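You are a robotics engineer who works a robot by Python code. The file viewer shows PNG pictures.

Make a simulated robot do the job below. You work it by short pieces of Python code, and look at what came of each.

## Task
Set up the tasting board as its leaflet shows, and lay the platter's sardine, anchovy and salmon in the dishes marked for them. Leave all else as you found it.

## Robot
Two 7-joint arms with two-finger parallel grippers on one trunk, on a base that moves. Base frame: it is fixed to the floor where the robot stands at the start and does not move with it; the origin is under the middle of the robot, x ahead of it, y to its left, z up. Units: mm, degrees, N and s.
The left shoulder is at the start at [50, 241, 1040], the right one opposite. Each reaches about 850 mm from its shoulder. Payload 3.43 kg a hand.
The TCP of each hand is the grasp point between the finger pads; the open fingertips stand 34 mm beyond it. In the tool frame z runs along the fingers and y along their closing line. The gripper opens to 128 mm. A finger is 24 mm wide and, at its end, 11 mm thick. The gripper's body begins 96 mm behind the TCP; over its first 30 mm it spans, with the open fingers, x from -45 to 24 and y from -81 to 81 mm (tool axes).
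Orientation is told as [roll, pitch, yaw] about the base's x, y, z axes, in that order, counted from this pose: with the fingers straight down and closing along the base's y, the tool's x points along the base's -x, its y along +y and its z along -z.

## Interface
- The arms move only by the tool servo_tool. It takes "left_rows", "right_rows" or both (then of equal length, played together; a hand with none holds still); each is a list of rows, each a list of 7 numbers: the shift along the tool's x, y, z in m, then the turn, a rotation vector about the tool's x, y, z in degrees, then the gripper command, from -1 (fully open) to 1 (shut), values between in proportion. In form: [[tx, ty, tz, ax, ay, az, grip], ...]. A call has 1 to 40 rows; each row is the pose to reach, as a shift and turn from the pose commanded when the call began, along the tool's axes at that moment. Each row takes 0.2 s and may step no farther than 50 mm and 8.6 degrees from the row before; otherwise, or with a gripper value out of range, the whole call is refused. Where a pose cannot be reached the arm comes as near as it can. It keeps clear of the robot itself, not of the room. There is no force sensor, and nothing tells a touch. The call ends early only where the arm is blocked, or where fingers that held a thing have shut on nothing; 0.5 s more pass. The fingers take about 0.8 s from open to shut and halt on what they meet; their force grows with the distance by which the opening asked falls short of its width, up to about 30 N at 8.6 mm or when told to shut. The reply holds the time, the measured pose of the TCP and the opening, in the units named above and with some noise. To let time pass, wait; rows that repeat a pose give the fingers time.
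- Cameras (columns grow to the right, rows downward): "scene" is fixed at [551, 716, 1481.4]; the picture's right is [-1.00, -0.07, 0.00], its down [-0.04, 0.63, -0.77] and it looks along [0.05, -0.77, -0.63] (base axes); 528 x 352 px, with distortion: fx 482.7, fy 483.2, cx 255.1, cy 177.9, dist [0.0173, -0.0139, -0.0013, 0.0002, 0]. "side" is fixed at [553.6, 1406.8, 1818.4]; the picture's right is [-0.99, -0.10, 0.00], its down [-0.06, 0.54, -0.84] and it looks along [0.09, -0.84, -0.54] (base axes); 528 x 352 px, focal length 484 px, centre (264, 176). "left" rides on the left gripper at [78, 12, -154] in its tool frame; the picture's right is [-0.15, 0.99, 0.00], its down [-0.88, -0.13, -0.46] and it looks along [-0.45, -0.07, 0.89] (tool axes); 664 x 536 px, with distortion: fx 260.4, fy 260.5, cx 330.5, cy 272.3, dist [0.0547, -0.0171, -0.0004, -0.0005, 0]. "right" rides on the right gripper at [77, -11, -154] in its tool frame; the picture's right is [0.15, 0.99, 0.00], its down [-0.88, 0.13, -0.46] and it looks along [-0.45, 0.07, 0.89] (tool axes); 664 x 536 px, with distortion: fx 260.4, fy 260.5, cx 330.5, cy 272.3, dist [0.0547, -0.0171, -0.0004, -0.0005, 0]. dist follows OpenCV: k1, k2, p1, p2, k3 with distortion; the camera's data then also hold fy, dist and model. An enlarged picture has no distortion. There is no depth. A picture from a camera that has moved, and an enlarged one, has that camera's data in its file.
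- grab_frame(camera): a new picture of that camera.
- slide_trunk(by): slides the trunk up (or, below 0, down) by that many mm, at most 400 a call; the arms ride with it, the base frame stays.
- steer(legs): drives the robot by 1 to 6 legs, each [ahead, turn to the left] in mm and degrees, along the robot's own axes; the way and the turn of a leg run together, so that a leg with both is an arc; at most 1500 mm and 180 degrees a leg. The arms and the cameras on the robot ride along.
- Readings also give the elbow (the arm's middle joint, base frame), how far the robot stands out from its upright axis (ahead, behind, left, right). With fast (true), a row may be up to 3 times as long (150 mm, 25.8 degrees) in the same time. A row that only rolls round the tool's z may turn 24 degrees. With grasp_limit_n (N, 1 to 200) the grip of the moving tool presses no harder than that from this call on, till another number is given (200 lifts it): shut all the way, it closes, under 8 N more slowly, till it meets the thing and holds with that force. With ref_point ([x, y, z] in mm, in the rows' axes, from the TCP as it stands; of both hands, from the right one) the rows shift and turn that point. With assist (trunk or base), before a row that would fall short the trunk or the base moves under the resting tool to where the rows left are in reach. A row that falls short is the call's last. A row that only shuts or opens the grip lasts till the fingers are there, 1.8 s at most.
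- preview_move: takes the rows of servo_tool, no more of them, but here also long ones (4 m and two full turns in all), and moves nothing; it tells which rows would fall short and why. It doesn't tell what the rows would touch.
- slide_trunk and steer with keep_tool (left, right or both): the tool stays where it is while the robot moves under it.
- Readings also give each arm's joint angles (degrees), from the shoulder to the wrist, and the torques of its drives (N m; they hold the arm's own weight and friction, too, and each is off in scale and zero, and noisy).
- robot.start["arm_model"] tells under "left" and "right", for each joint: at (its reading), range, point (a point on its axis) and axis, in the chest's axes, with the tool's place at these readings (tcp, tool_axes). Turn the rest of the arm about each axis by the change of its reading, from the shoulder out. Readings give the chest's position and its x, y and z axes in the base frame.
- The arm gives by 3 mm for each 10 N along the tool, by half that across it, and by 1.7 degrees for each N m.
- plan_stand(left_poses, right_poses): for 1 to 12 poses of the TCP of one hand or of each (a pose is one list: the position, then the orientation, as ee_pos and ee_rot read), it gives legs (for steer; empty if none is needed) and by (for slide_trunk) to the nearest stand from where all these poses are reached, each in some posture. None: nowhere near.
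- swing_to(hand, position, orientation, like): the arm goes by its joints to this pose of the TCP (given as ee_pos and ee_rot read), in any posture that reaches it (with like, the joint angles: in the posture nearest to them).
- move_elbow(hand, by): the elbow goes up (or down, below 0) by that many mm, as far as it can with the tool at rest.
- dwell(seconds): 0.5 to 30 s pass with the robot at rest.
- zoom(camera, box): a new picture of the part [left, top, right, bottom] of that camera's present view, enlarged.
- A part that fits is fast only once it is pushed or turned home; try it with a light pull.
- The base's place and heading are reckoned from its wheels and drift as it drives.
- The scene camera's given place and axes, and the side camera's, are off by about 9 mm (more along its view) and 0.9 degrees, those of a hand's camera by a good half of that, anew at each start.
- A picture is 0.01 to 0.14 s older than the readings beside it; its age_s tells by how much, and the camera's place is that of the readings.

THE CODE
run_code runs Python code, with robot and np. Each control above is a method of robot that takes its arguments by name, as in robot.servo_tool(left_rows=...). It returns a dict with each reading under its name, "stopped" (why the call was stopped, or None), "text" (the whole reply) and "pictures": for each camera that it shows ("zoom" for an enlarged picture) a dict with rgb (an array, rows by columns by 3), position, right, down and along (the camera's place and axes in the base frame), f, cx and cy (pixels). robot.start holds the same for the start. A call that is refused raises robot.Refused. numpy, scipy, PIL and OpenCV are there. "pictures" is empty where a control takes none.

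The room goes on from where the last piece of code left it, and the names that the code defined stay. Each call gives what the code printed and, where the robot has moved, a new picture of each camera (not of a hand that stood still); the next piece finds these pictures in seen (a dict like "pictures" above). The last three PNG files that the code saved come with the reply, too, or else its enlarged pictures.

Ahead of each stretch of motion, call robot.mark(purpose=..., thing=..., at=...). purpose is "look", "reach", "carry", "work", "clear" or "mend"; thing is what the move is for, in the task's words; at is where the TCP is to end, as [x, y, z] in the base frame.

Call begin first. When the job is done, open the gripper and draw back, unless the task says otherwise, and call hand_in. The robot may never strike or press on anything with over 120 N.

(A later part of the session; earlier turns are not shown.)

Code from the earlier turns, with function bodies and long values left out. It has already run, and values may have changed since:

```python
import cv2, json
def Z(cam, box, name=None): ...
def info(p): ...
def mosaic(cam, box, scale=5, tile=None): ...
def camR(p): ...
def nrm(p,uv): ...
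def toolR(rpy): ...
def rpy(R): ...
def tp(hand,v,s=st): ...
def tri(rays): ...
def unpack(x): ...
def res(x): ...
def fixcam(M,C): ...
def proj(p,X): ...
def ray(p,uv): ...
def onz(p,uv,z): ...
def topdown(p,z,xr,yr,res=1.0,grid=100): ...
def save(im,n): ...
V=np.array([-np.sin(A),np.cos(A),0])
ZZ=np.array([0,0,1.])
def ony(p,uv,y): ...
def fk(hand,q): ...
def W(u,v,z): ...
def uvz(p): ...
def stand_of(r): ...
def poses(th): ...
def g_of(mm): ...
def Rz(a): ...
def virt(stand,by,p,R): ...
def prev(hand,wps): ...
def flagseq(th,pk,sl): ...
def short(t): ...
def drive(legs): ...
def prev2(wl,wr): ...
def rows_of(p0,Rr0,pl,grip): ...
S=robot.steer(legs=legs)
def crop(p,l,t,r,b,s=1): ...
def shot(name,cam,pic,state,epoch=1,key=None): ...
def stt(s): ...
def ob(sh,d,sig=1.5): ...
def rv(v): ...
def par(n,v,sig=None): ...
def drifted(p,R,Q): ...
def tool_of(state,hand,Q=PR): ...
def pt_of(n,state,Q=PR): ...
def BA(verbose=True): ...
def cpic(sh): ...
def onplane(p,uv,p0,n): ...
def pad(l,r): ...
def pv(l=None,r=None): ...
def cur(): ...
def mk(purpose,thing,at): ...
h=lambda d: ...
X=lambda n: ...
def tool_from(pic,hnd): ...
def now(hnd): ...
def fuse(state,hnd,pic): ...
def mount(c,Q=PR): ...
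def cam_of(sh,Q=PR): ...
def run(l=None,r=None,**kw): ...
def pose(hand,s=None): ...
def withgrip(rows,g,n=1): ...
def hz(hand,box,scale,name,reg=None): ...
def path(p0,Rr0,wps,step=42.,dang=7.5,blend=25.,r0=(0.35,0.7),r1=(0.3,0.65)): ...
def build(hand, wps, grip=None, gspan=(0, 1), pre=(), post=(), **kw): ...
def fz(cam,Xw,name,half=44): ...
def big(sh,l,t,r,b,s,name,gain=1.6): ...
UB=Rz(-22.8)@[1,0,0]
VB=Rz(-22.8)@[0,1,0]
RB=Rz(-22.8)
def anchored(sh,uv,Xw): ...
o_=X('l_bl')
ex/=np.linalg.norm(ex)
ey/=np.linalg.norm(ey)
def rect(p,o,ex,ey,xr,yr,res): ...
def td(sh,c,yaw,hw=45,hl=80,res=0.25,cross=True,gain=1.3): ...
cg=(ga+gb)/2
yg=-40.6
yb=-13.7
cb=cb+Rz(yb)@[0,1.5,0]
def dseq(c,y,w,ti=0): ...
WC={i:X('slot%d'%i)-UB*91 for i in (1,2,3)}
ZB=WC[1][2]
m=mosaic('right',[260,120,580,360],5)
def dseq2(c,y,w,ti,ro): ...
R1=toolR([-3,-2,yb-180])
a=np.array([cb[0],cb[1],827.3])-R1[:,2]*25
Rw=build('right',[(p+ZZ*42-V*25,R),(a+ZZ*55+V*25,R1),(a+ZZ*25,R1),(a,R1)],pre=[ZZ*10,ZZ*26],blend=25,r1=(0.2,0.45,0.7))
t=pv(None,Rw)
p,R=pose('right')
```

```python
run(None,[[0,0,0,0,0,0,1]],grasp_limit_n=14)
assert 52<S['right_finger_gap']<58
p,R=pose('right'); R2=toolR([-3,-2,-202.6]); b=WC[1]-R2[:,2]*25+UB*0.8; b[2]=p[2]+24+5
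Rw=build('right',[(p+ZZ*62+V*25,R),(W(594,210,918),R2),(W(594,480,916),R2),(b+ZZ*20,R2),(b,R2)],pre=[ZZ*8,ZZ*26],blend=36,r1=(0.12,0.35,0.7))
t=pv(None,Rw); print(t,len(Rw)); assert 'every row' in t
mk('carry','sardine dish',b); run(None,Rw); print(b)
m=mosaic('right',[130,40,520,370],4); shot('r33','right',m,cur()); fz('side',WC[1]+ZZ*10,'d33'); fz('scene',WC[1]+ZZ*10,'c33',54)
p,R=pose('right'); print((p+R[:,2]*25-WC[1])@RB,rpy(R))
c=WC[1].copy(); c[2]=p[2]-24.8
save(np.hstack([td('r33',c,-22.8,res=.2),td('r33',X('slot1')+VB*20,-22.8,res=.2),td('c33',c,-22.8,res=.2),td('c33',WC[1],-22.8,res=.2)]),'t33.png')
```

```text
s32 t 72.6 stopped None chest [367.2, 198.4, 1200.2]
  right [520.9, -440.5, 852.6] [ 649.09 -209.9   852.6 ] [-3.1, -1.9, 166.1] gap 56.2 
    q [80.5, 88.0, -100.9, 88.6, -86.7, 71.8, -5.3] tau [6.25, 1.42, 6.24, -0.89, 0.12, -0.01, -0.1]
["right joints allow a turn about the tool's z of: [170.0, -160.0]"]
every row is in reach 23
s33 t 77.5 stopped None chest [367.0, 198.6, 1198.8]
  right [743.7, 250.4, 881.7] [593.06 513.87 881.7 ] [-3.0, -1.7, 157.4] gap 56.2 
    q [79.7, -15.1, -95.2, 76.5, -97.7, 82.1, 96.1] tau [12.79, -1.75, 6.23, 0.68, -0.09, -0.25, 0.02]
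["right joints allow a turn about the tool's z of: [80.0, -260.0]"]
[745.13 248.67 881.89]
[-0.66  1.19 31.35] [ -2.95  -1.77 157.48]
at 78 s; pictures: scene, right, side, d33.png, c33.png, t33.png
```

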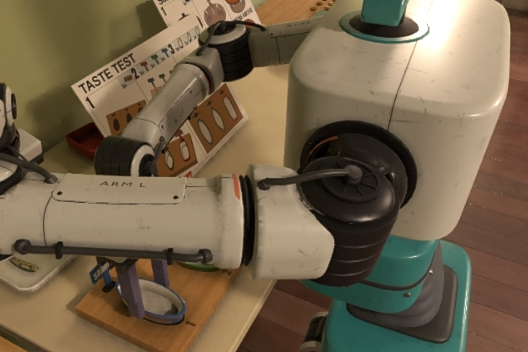

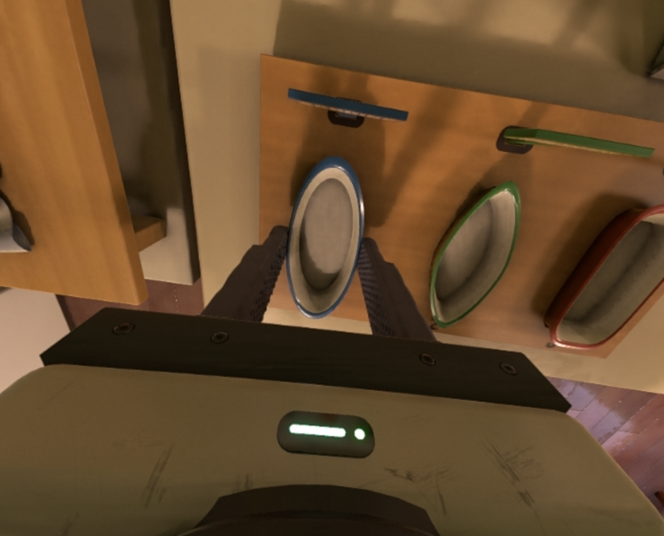

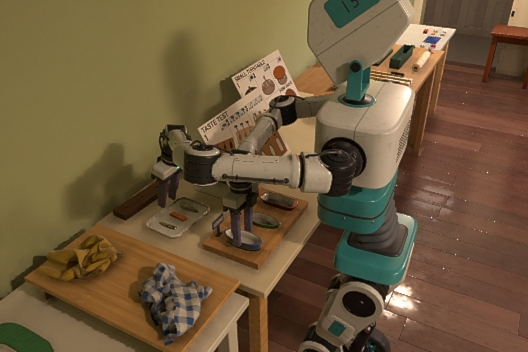

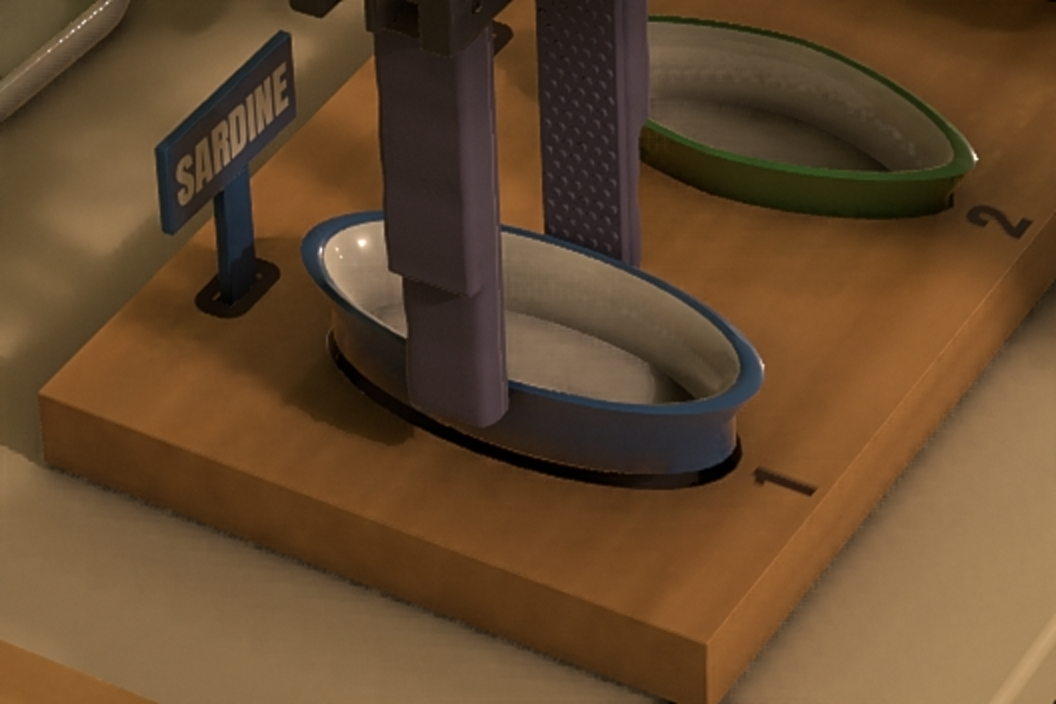

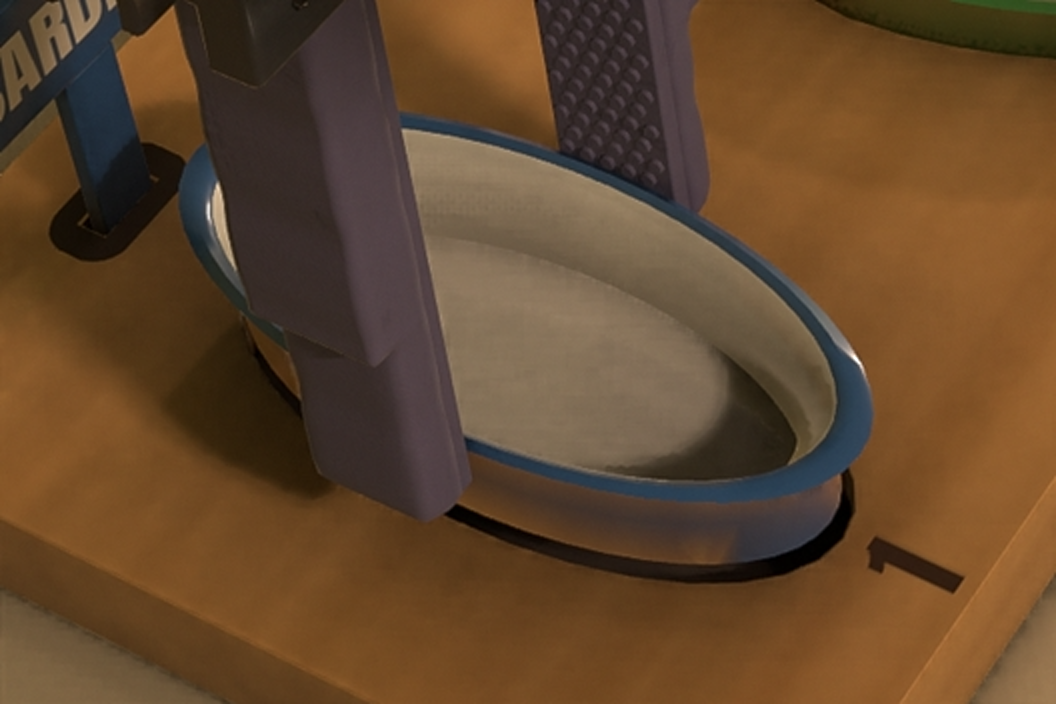

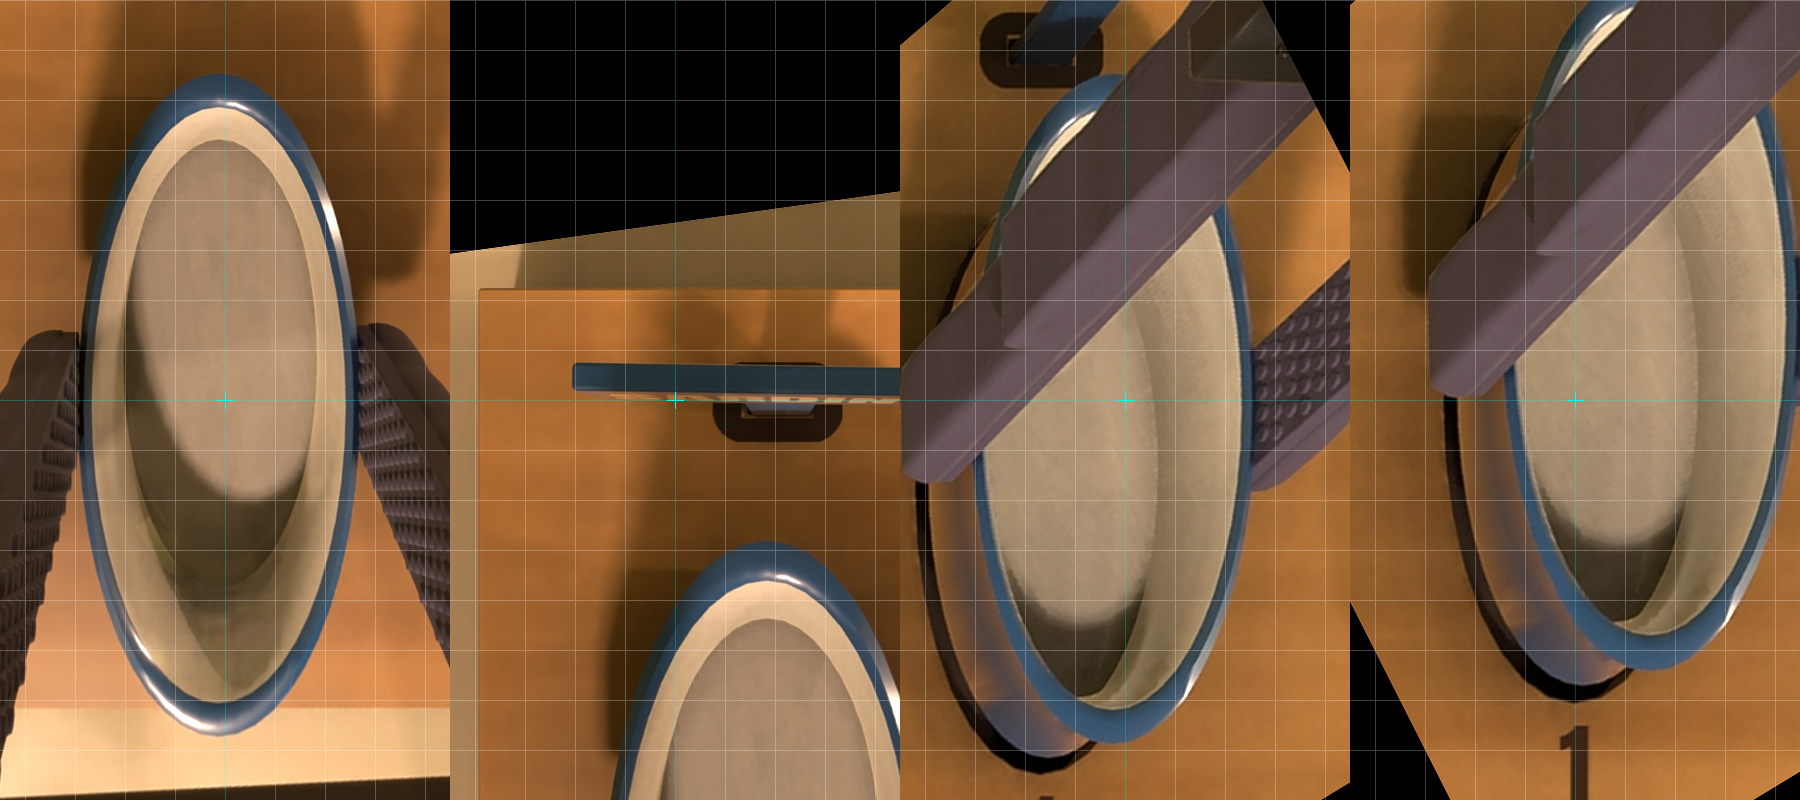

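```python
o=-VB*1.8+UB*1.0
mk('carry','sardine dish',p+o-ZZ*15.5)
run(None,build('right',[],pre=[o-ZZ*z for z in (3,9,16.3)]))
p,R=pose('right'); print((p+R[:,2]*25-WC[1])@RB,rpy(R))
fz('side',WC[1]+ZZ*10,'d34'); fz('scene',WC[1]+ZZ*10,'c34',54)
save(np.hstack([td('d34',WC[1]+ZZ*16.3,-22.8,res=.25),td('c34',WC[1]+ZZ*16.3,-22.8,res=.25)]),'t34.png')
pc=cpic('l21'); zf=811
FI={}
for n,a_,b_ in [('sardine',(220,322),(355,665)),('salmon',(520,332),(575,612)),('anchovy',(765,272),(827,592))]:
    a_,b_=onz(pc,a_,zf),onz(pc,b_,zf); FI[n]=((a_+b_)/2,np.degrees(np.arctan2(*(b_-a_)[[1,0]]))); print(n,FI[n],np.linalg.norm(a_-b_))
save(np.vstack([np.hstack([td(s_,*FI[n],hw=25,hl=50,res=.2,gain=1.6) for s_ in ['l21','ML1','MR1','MS','MD']]) for n in FI]),'fish.png')
```

```text
s34 t 78.4 stopped None chest [366.6, 198.5, 1198.9]
  right [744.4, 249.7, 866.5] [593.98 513.49 866.5 ] [-3.1, -1.7, 157.5] gap 56.2 
    q [78.4, -14.8, -96.5, 76.0, -98.7, 80.7, 95.7] tau [10.67, -2.58, 4.74, -0.09, -0.15, -0.28, -0.05]
["right joints allow a turn about the tool's z of: [80.0, -260.0]"]
[ 0.6  -0.14 16.52] [ -2.98  -1.77 157.49]
sardine (array([962.57,  63.35, 811.  ]), np.float64(-27.67368149210924)) 80.77166558537814
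salmon (array([987.78, 112.13, 811.  ]), np.float64(-30.048434081522462)) 64.4229602146976
anchovy (array([1010.06,  160.25,  811.  ]), np.float64(-22.747676392462303)) 72.29052135660206
at 78 s; pictures: scene, right, side, c34.png, t34.png, fish.png
```

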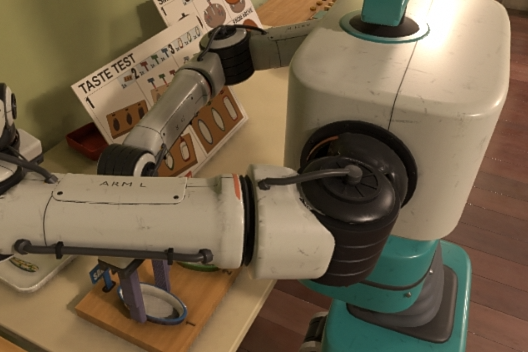

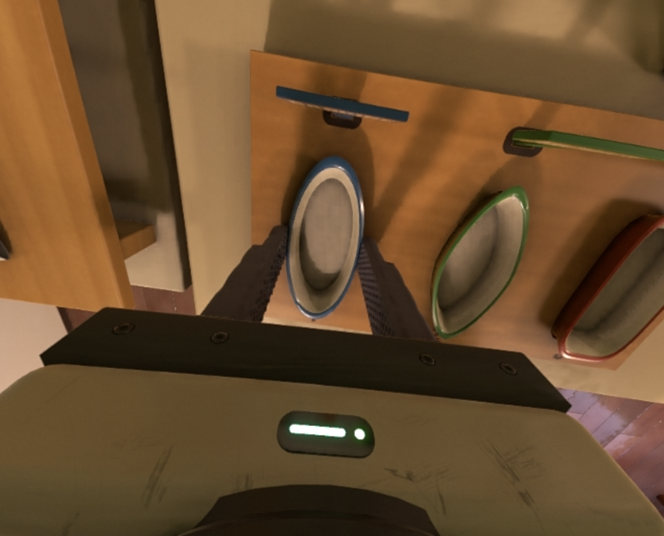

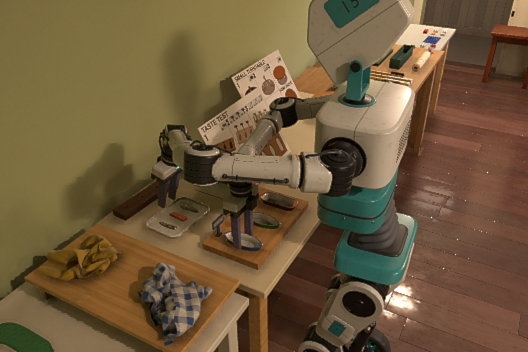

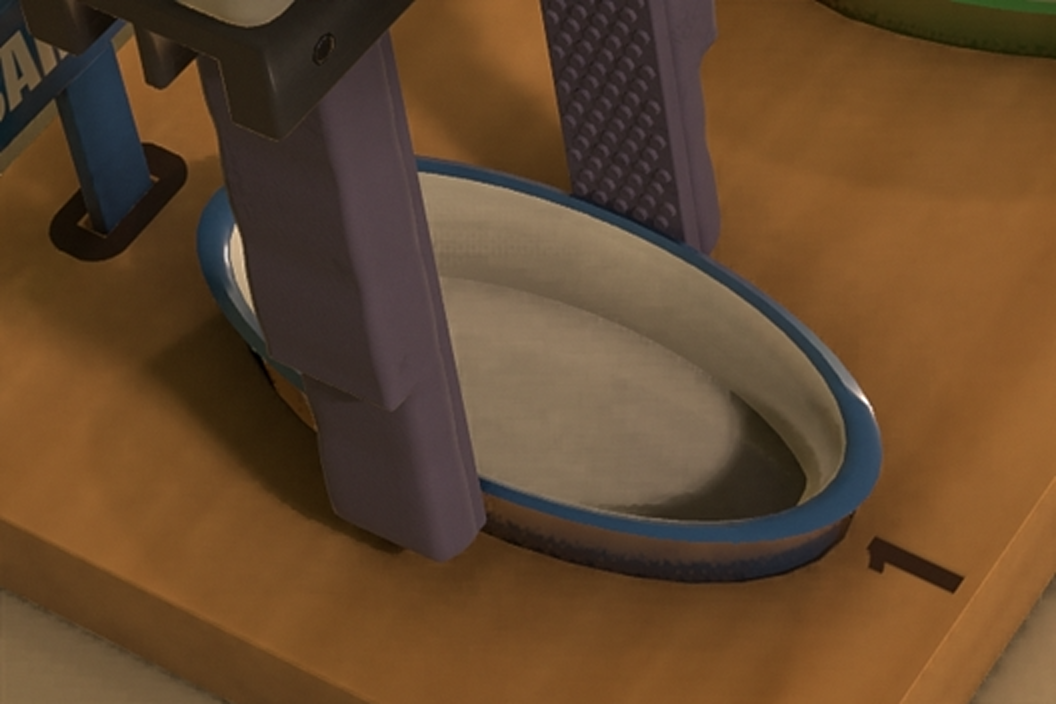

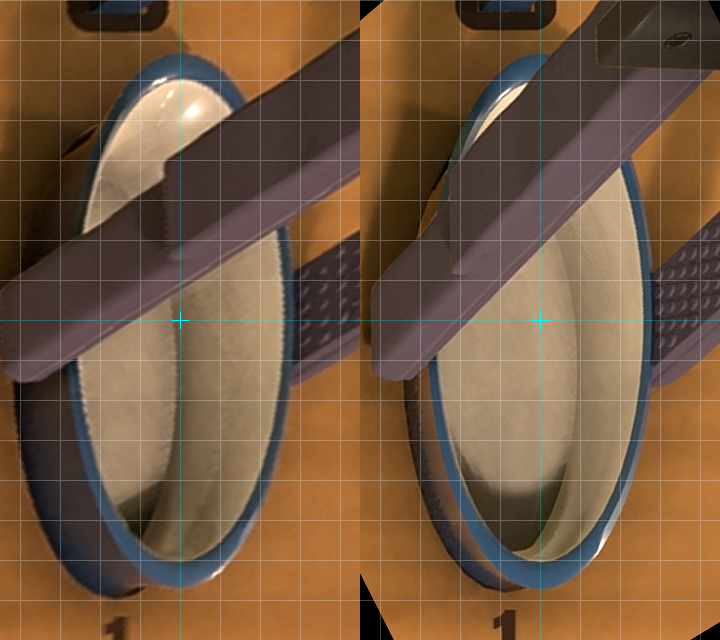

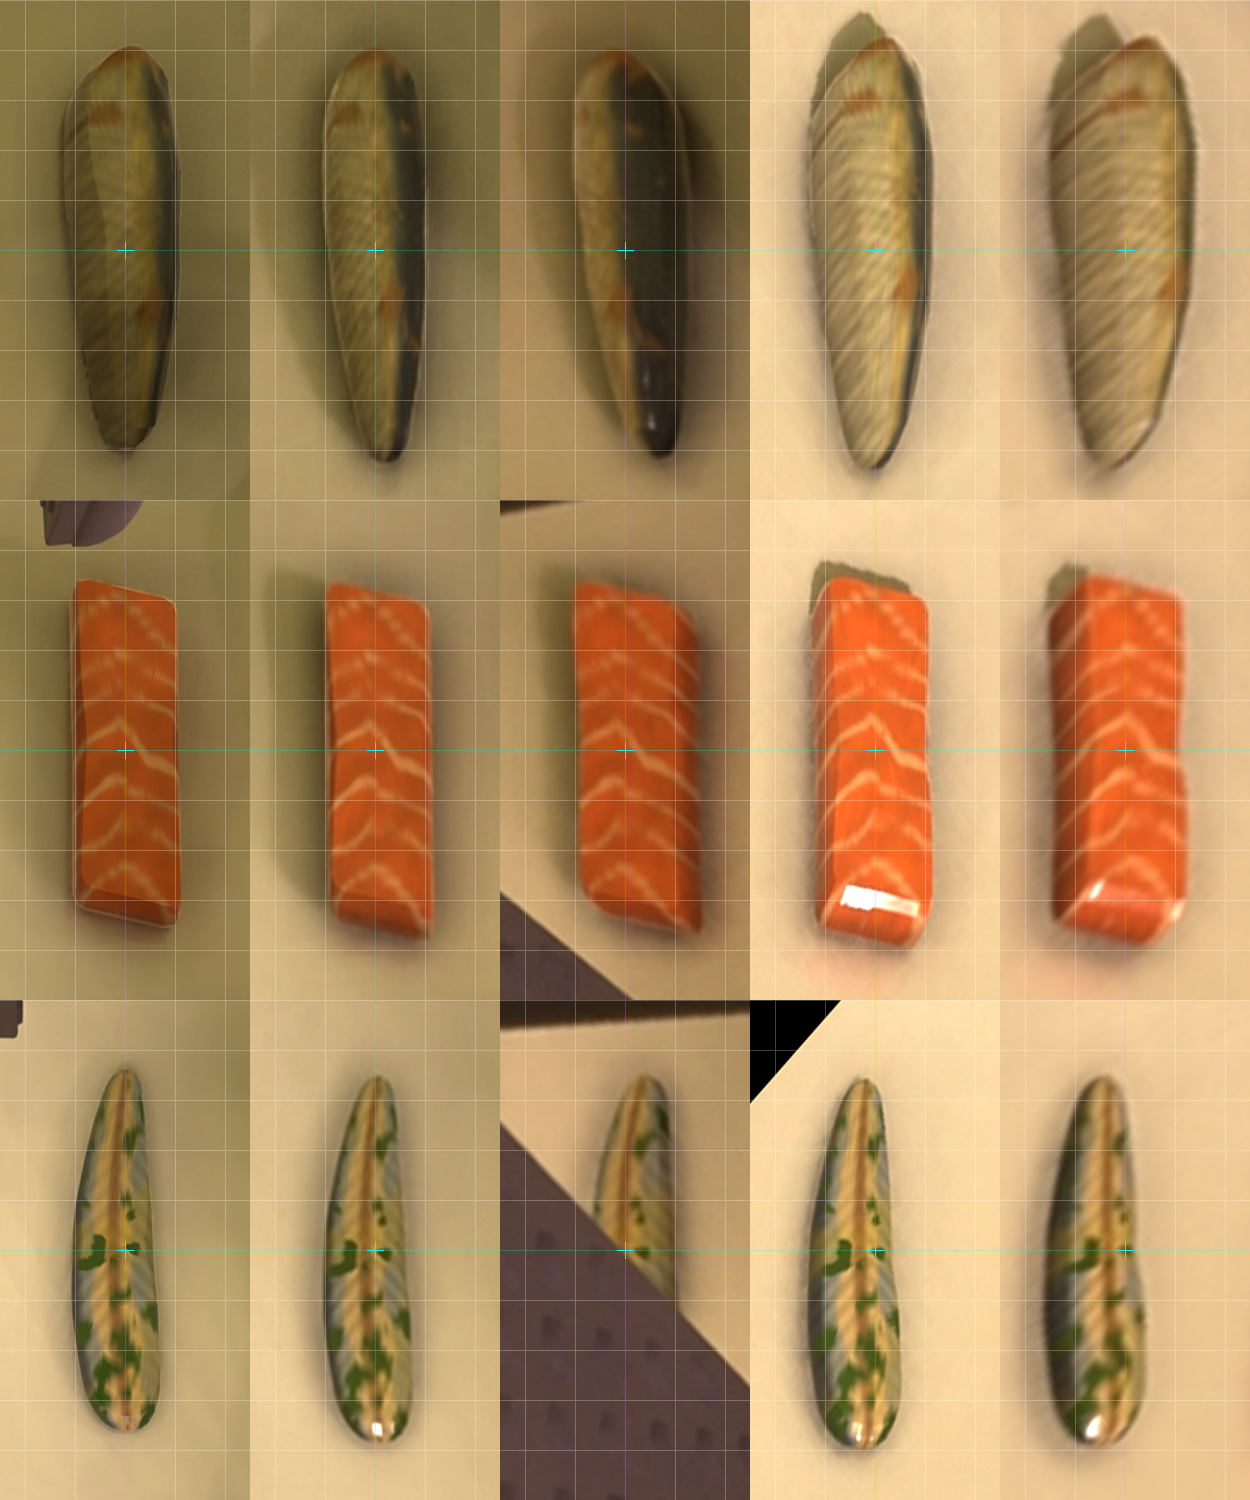

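```python
m=mosaic('right',[410,170,550,350],6); shot('r34','right',m,cur())
def vert(sh,c,ex,xr,zr,res=0.1):
    im=rect(cpic(sh),np.array(c,float),ex,ZZ,xr,zr,res).astype(np.float32)
    lo,hi=np.percentile(im,[15,99]); im=((im-lo)/(hi-lo)*255).clip(0,255).astype(np.uint8); ov=im.copy()
    for t in range(-100,101,5):
        cv2.line(ov,(int((t-xr[0])/res),0),(int((t-xr[0])/res),2000),(0,255,255),1); cv2.line(ov,(0,int((zr[1]-t)/res)),(2000,int((zr[1]-t)/res)),(0,255,255),1)
    im=cv2.addWeighted(im,.85,ov,.15,0)
    for t in range(-100,101,10):
        cv2.putText(im,str(t),(int((t-xr[0])/res),12),0,.4,(255,255,0)); cv2.putText(im,str(t),(0,int((zr[1]-t)/res)),0,.4,(255,255,0))
    return im
c=WC[2]+ZZ*16.3; cg0=cg.copy()
save(np.vstack([np.hstack([vert('r34',c,UB,(-75,-25),(-35,10)),vert('r24g',cg0+Rz(yg)@[0,-.8,0],Rz(yg)[:,0],(25,75),(-35,10)),vert('d31',c,UB,(25,75),(-35,10))]),
 np.hstack([vert('MS',cg0,Rz(yg)[:,0],(25,75),(-35,10)),vert('ML1',cg0,Rz(yg)[:,0],(25,75),(-35,10)),vert('d28',WC[2]+ZZ*30,UB,(-75,-25),(-35,10))])]),'prof.png')
save((m['rgb']*1.8).clip(0,255).astype(np.uint8),'r34.png')
save((rect(cpic('l5c'),o_,ex,ey,(125,190),(30,90),0.08)*1.8).clip(0,255).astype(np.uint8),'rect.png')
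```

```text
at 78 s; pictures: prof.png, r34.png, rect.png
```

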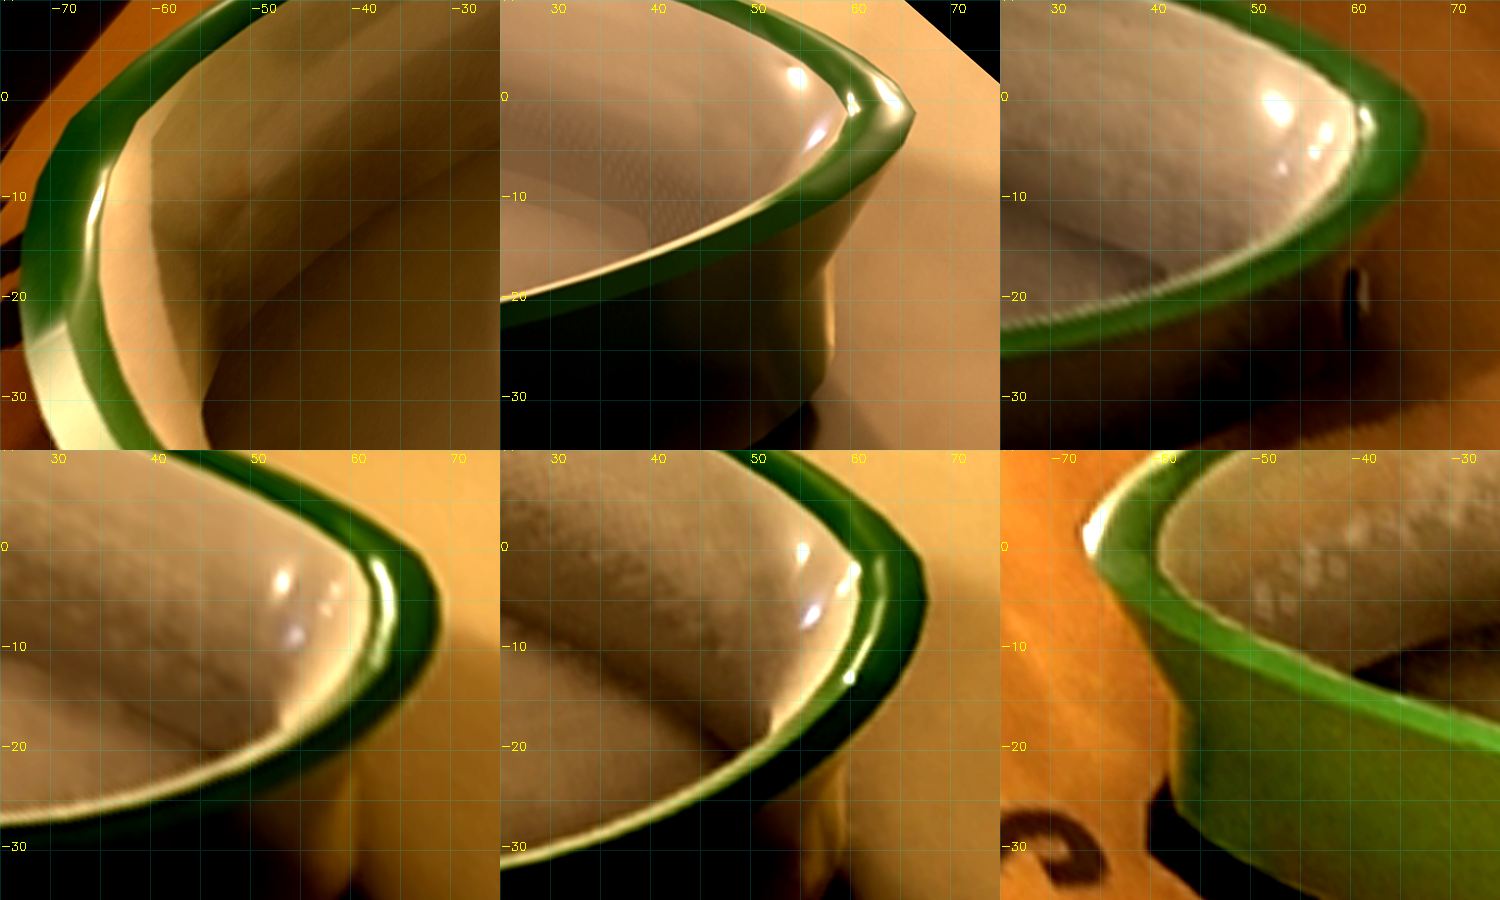

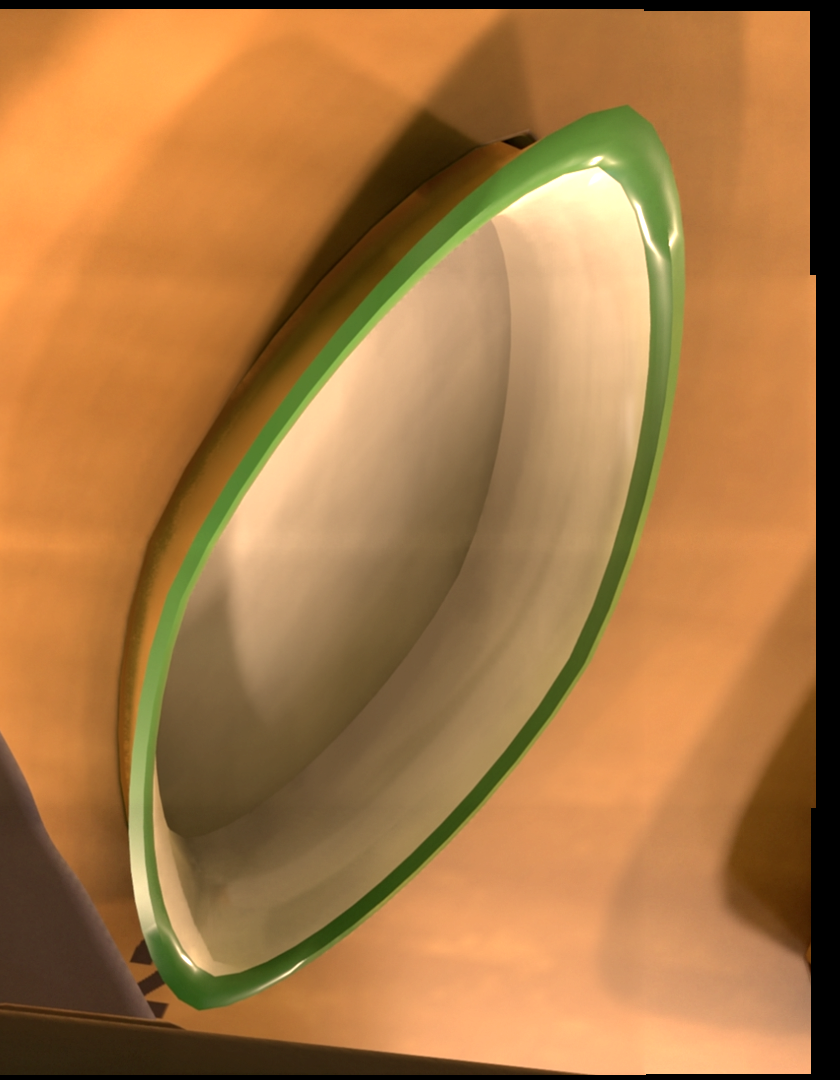

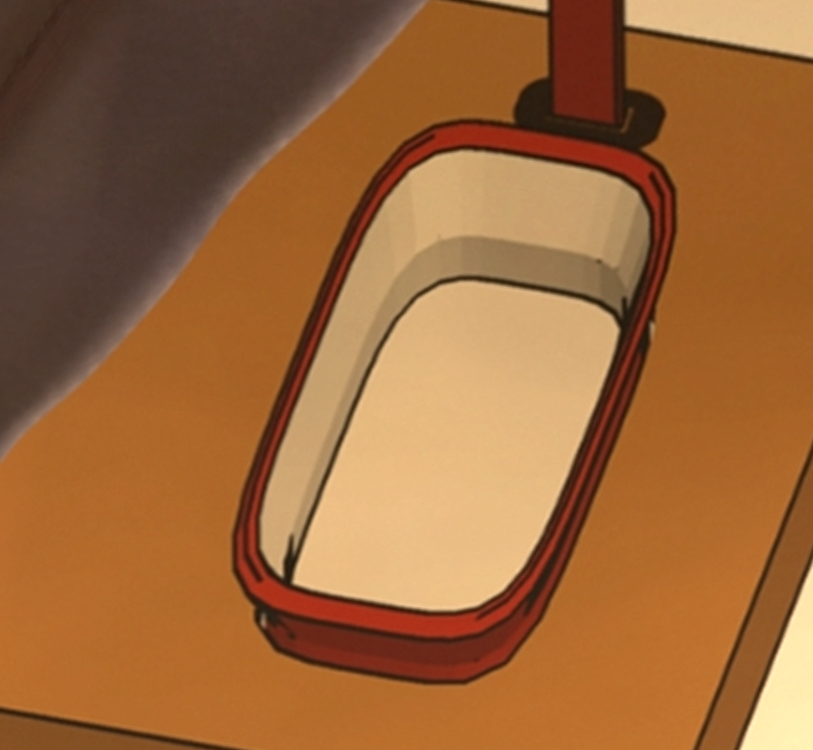

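```python
ZP=804.4
c,y=FI['sardine']; y=-26.5; R1=toolR([0,-8,y]); tipc=c+Rz(y)@[-4,0,0]; tipc[2]=ZP+2.6; a=tipc-R1[:,2]*34
print(pv(rows_of(*pose('left'),[(a+ZZ*50,R1),(a,R1),(a+ZZ*100,R1)],0),rows_of(*pose('right'),[(W(600,-40,960),toolR([0,0,-202.8]))],0)))
p,R=pose('right'); mk('clear','sardine dish',p)
run(None,[[0,0,0,0,0,0,g_of(74)]]); assert S['right_finger_gap']>66
p,R=pose('right'); rest=W(600,-30,970)
Rw=build('right',[(p+ZZ*50-V*30,R),(rest,toolR([0,0,-202.8]))],pre=[ZZ*10,ZZ*26],blend=25,grip=-1,gspan=(0.3,0.9))
Lr=build('left',[(a+ZZ*55,R1),(a+ZZ*22,R1)],grip=g_of(36),step=14,blend=30)
t=pv(Lr,Rw); print(t,len(Lr),len(Rw)); assert 'every row' in t
mk('reach','sardine',a); run(Lr,Rw); print(a+ZZ*22)
hz('left',[230,130,430,310],5,'l36'); fz('side',tipc+ZZ*10,'d36')
p,R=pose('left'); print((p+R[:,2]*34-tipc)@Rz(y),rpy(R))
save(np.hstack([td('l36',*FI[n],hw=35,hl=50,res=.2,gain=1.6) for n in ['sardine','salmon']]),'t36.png')
```

```text
every row is in reach
s35 t 79.3 stopped None chest [366.9, 198.6, 1198.7]
  right [744.1, 247.4, 865.5] [594.57 511.25 865.5 ] [-3.1, -1.7, 157.5] gap 74.3 
    q [78.2, -14.8, -96.7, 75.9, -98.8, 80.6, 95.7] tau [12.26, -1.97, 5.74, 0.91, -0.04, -0.17, -0.03]
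["right joints allow a turn about the tool's z of: [80.0, -260.0]"]
every row is in reach 12 17
s36 t 83.1 stopped None chest [367.0, 198.7, 1199.2]
  left [955.2, 68.5, 863.4] [857.77 425.83 863.4 ] [-0.3, -8.1, -26.3] gap 36.8 
    q [87.2, 9.5, -106.9, 58.4, 91.3, -67.5, 42.6] tau [20.46, -0.48, 4.61, -1.26, -0.17, 0.16, -0.04]
  right [544.6, -254.2, 971.3] [600.33 -28.54 971.3 ] [0.0, 0.4, 157.3] gap 126.4 
    q [87.5, 90.0, -85.9, 130.4, -89.2, 90.9, 44.3] tau [6.42, -0.51, 5.16, -0.18, -0.12, 0.01, -0.02]
["left joints allow a turn about the tool's z of: [210.0, -130.0]", "right joints allow a turn about the tool's z of: [120.0, -210.0]"]
[954.76  67.25 862.67]
[-0.84  1.04 23.24] [ -0.2   -8.15 -26.23]
at 83 s; pictures: scene, right, left, side, l36.png, d36.png, t36.png
```

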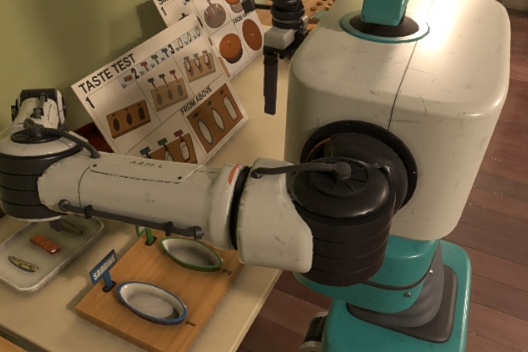

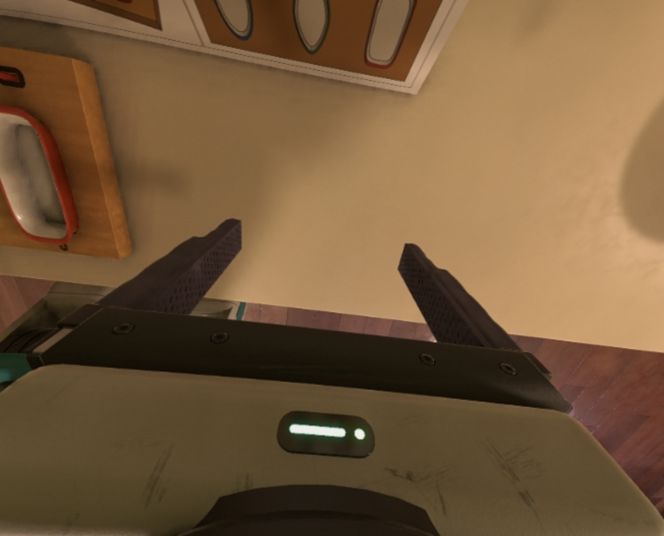

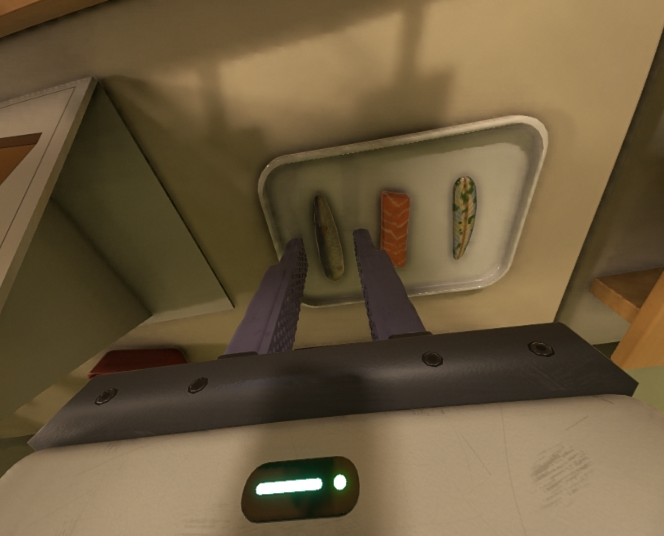

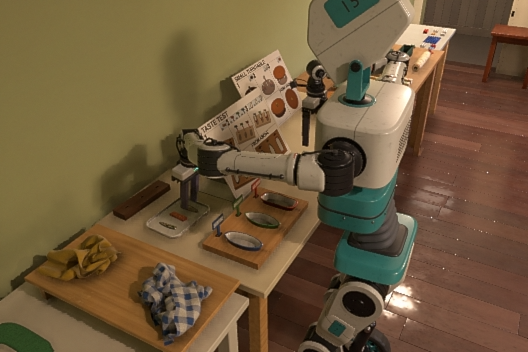

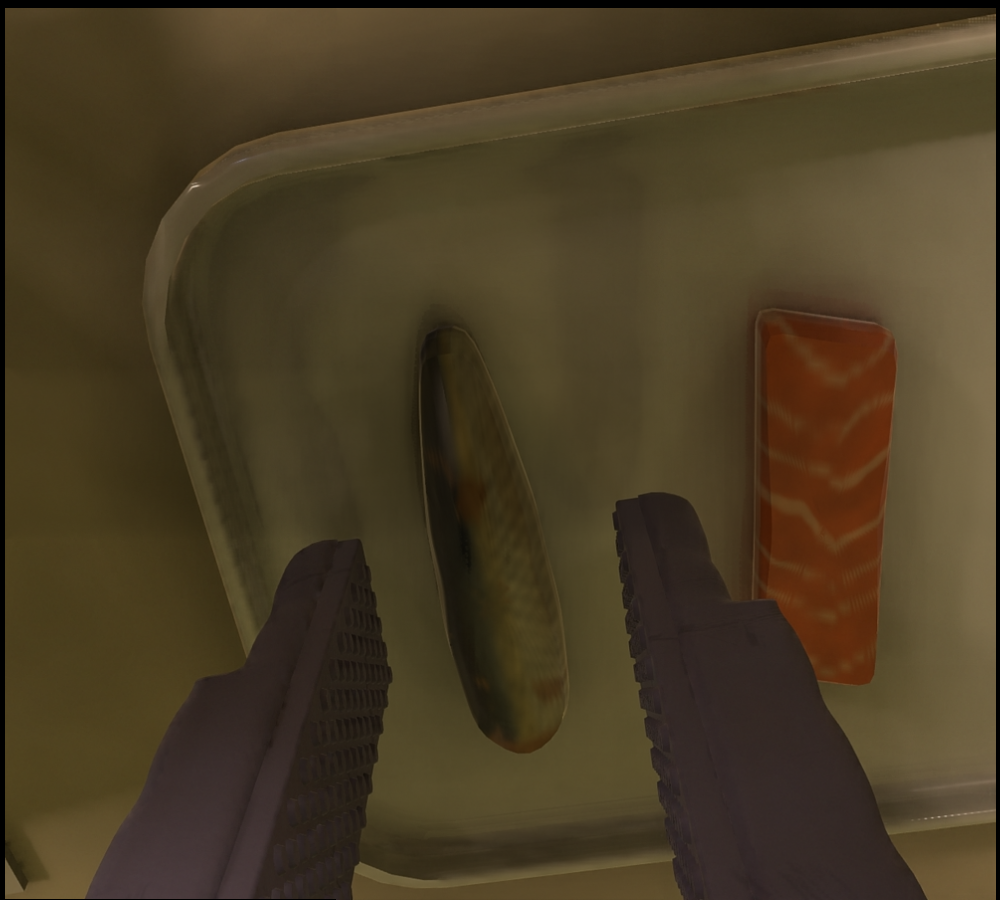

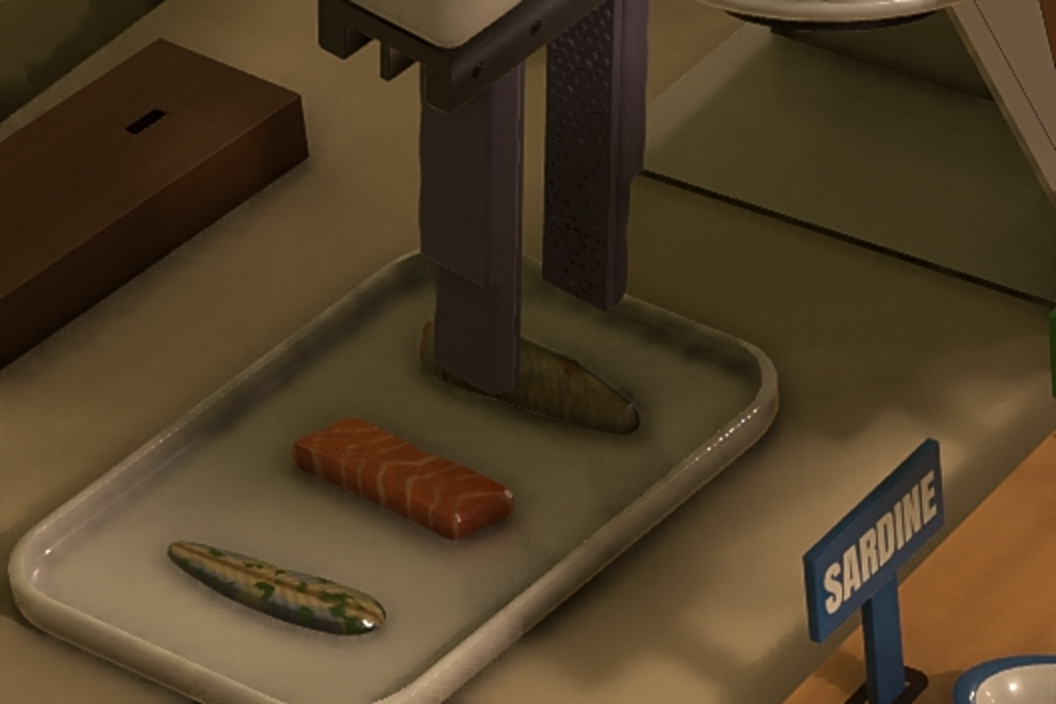

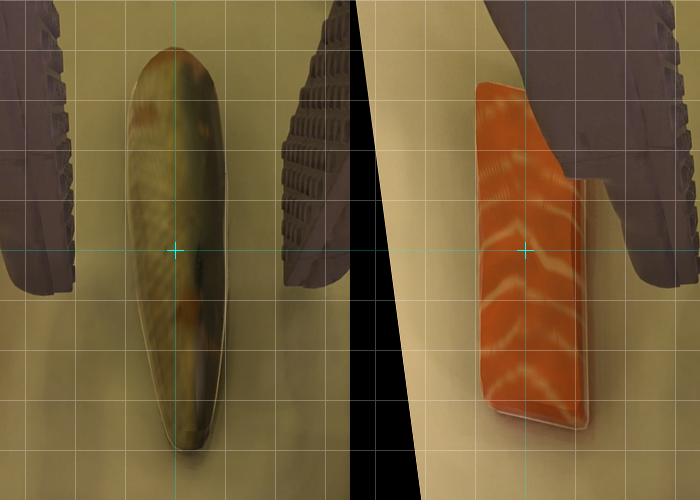

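```python
o=Rz(y)@[1.0,-1.9,0]
mk('reach','sardine',p+o-ZZ*23.2)
run(withgrip(build('left',[],pre=[o*0.7-ZZ*10,o-ZZ*19,o-ZZ*23.2],grip=g_of(30)),1),grasp_limit_n=3.5)
hz('left',[230,150,430,330],5,'l37'); fz('side',tipc+ZZ*10,'d37')
p,R=pose('left'); print((p+R[:,2]*34-tipc)@Rz(y),rpy(R))
```

```text
s37 t 85.2 stopped None chest [366.9, 198.6, 1199.2]
  left [954.2, 65.8, 840.1] [857.87 422.96 840.1 ] [-0.2, -7.8, -26.4] gap 13.7 
    q [84.4, 8.0, -107.0, 55.3, 90.2, -66.1, 41.6] tau [20.04, 0.12, 4.63, -0.98, -0.13, 0.11, -0.06]
["left joints allow a turn about the tool's z of: [210.0, -130.0]"]
[ 0.2  -1.28 -0.31] [ -0.13  -7.86 -26.34]
at 85 s; pictures: scene, left, side, l37.png, d37.png
```

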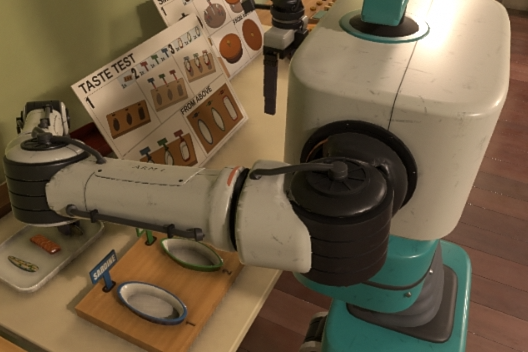

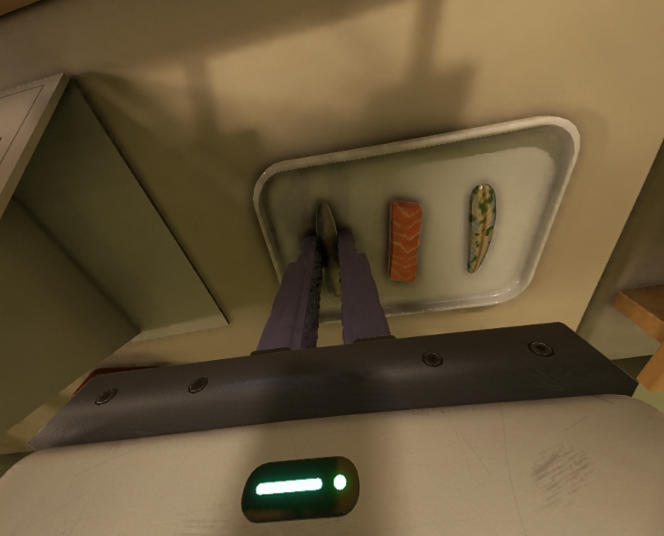

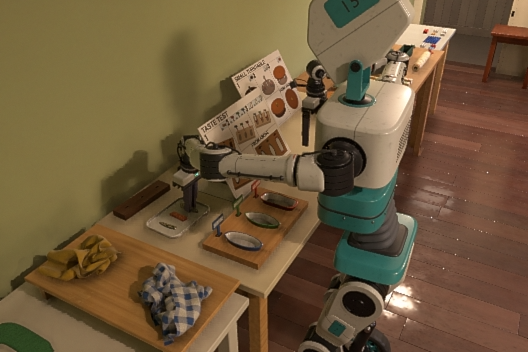

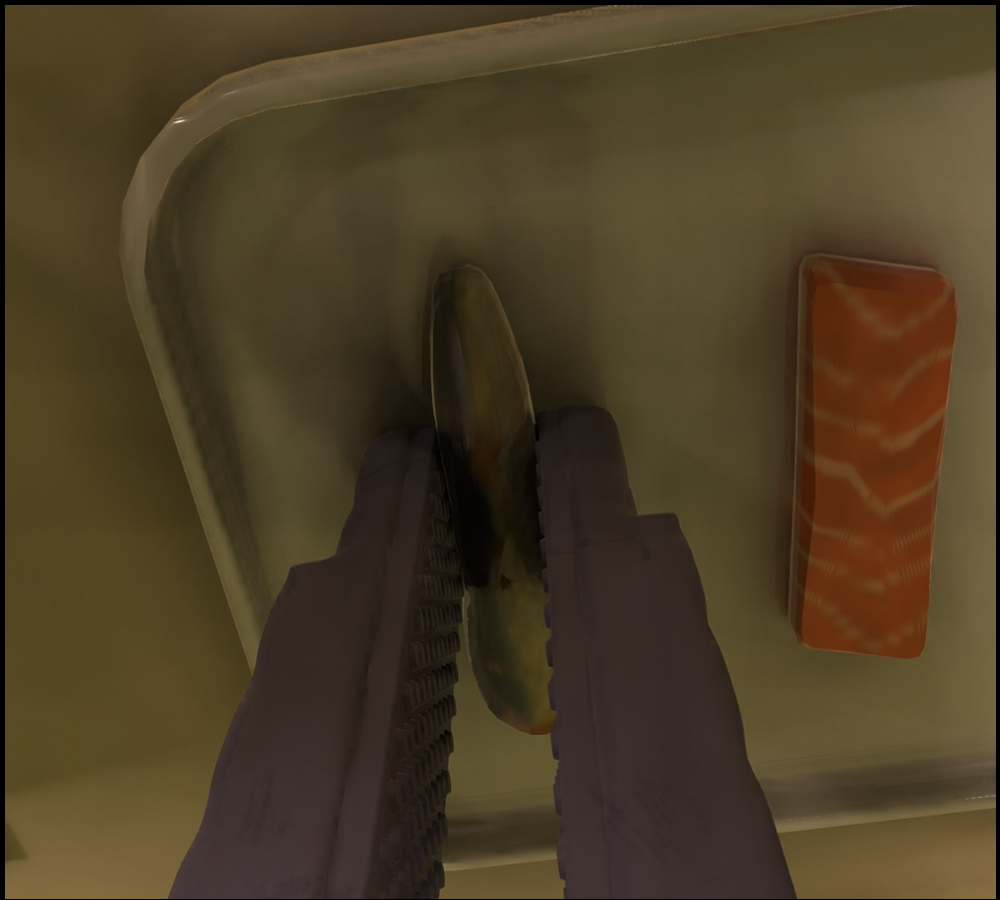

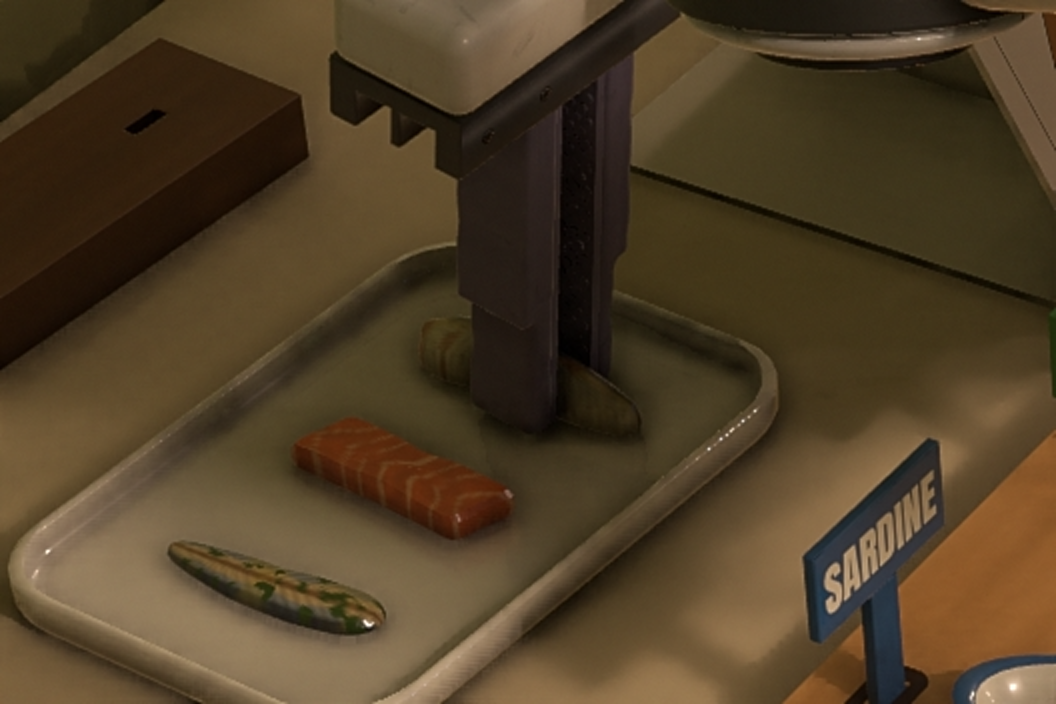

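```python
R2=toolR([0,-4,-22.8]); ZR=ZB+16.3
tb=WC[1]-UB*3; tb[2]=ZR+6; b=tb-R2[:,2]*34
Lr=build('left',[(W(848,432,915),R1),(W(765,470,968),R2),(W(635,508,968),R2),(b+ZZ*40,R2),(b,R2)],pre=[ZZ*6,ZZ*20],blend=40,step=34,r1=(0.2,0.45,0.75))
t=pv(Lr); print(t,len(Lr)); assert 'every row' in t
mk('carry','sardine',b); run(Lr,grasp_limit_n=2.5)
hz('left',[230,130,430,340],5,'l38'); fz('side',tb,'d38')
p,R=pose('left'); print((p+R[:,2]*34-WC[1]-ZZ*16.3)@RB,rpy(R))
save(np.hstack([td(s_,WC[1]+ZZ*16.3,-22.8,res=.2) for s_ in ['l38','d38']]),'t38.png')
```

```text
every row is in reach 16
s38 t 88.9 stopped None chest [367.9, 198.7, 1200.3]
  left [739.0, 252.6, 881.2] [587.88 514.13 881.2 ] [-0.1, -3.9, -22.8] gap 13.6 
    q [95.8, 46.6, -115.3, 131.0, 74.8, -70.9, 82.6] tau [11.32, -0.4, 4.53, 0.09, -0.16, 0.16, -0.04]
["left joints allow a turn about the tool's z of: [260.0, -90.0]"]
[-2.87  0.26  5.79] [ -0.01  -3.96 -22.78]
at 89 s; pictures: scene, left, side, l38.png, d38.png, t38.png
```

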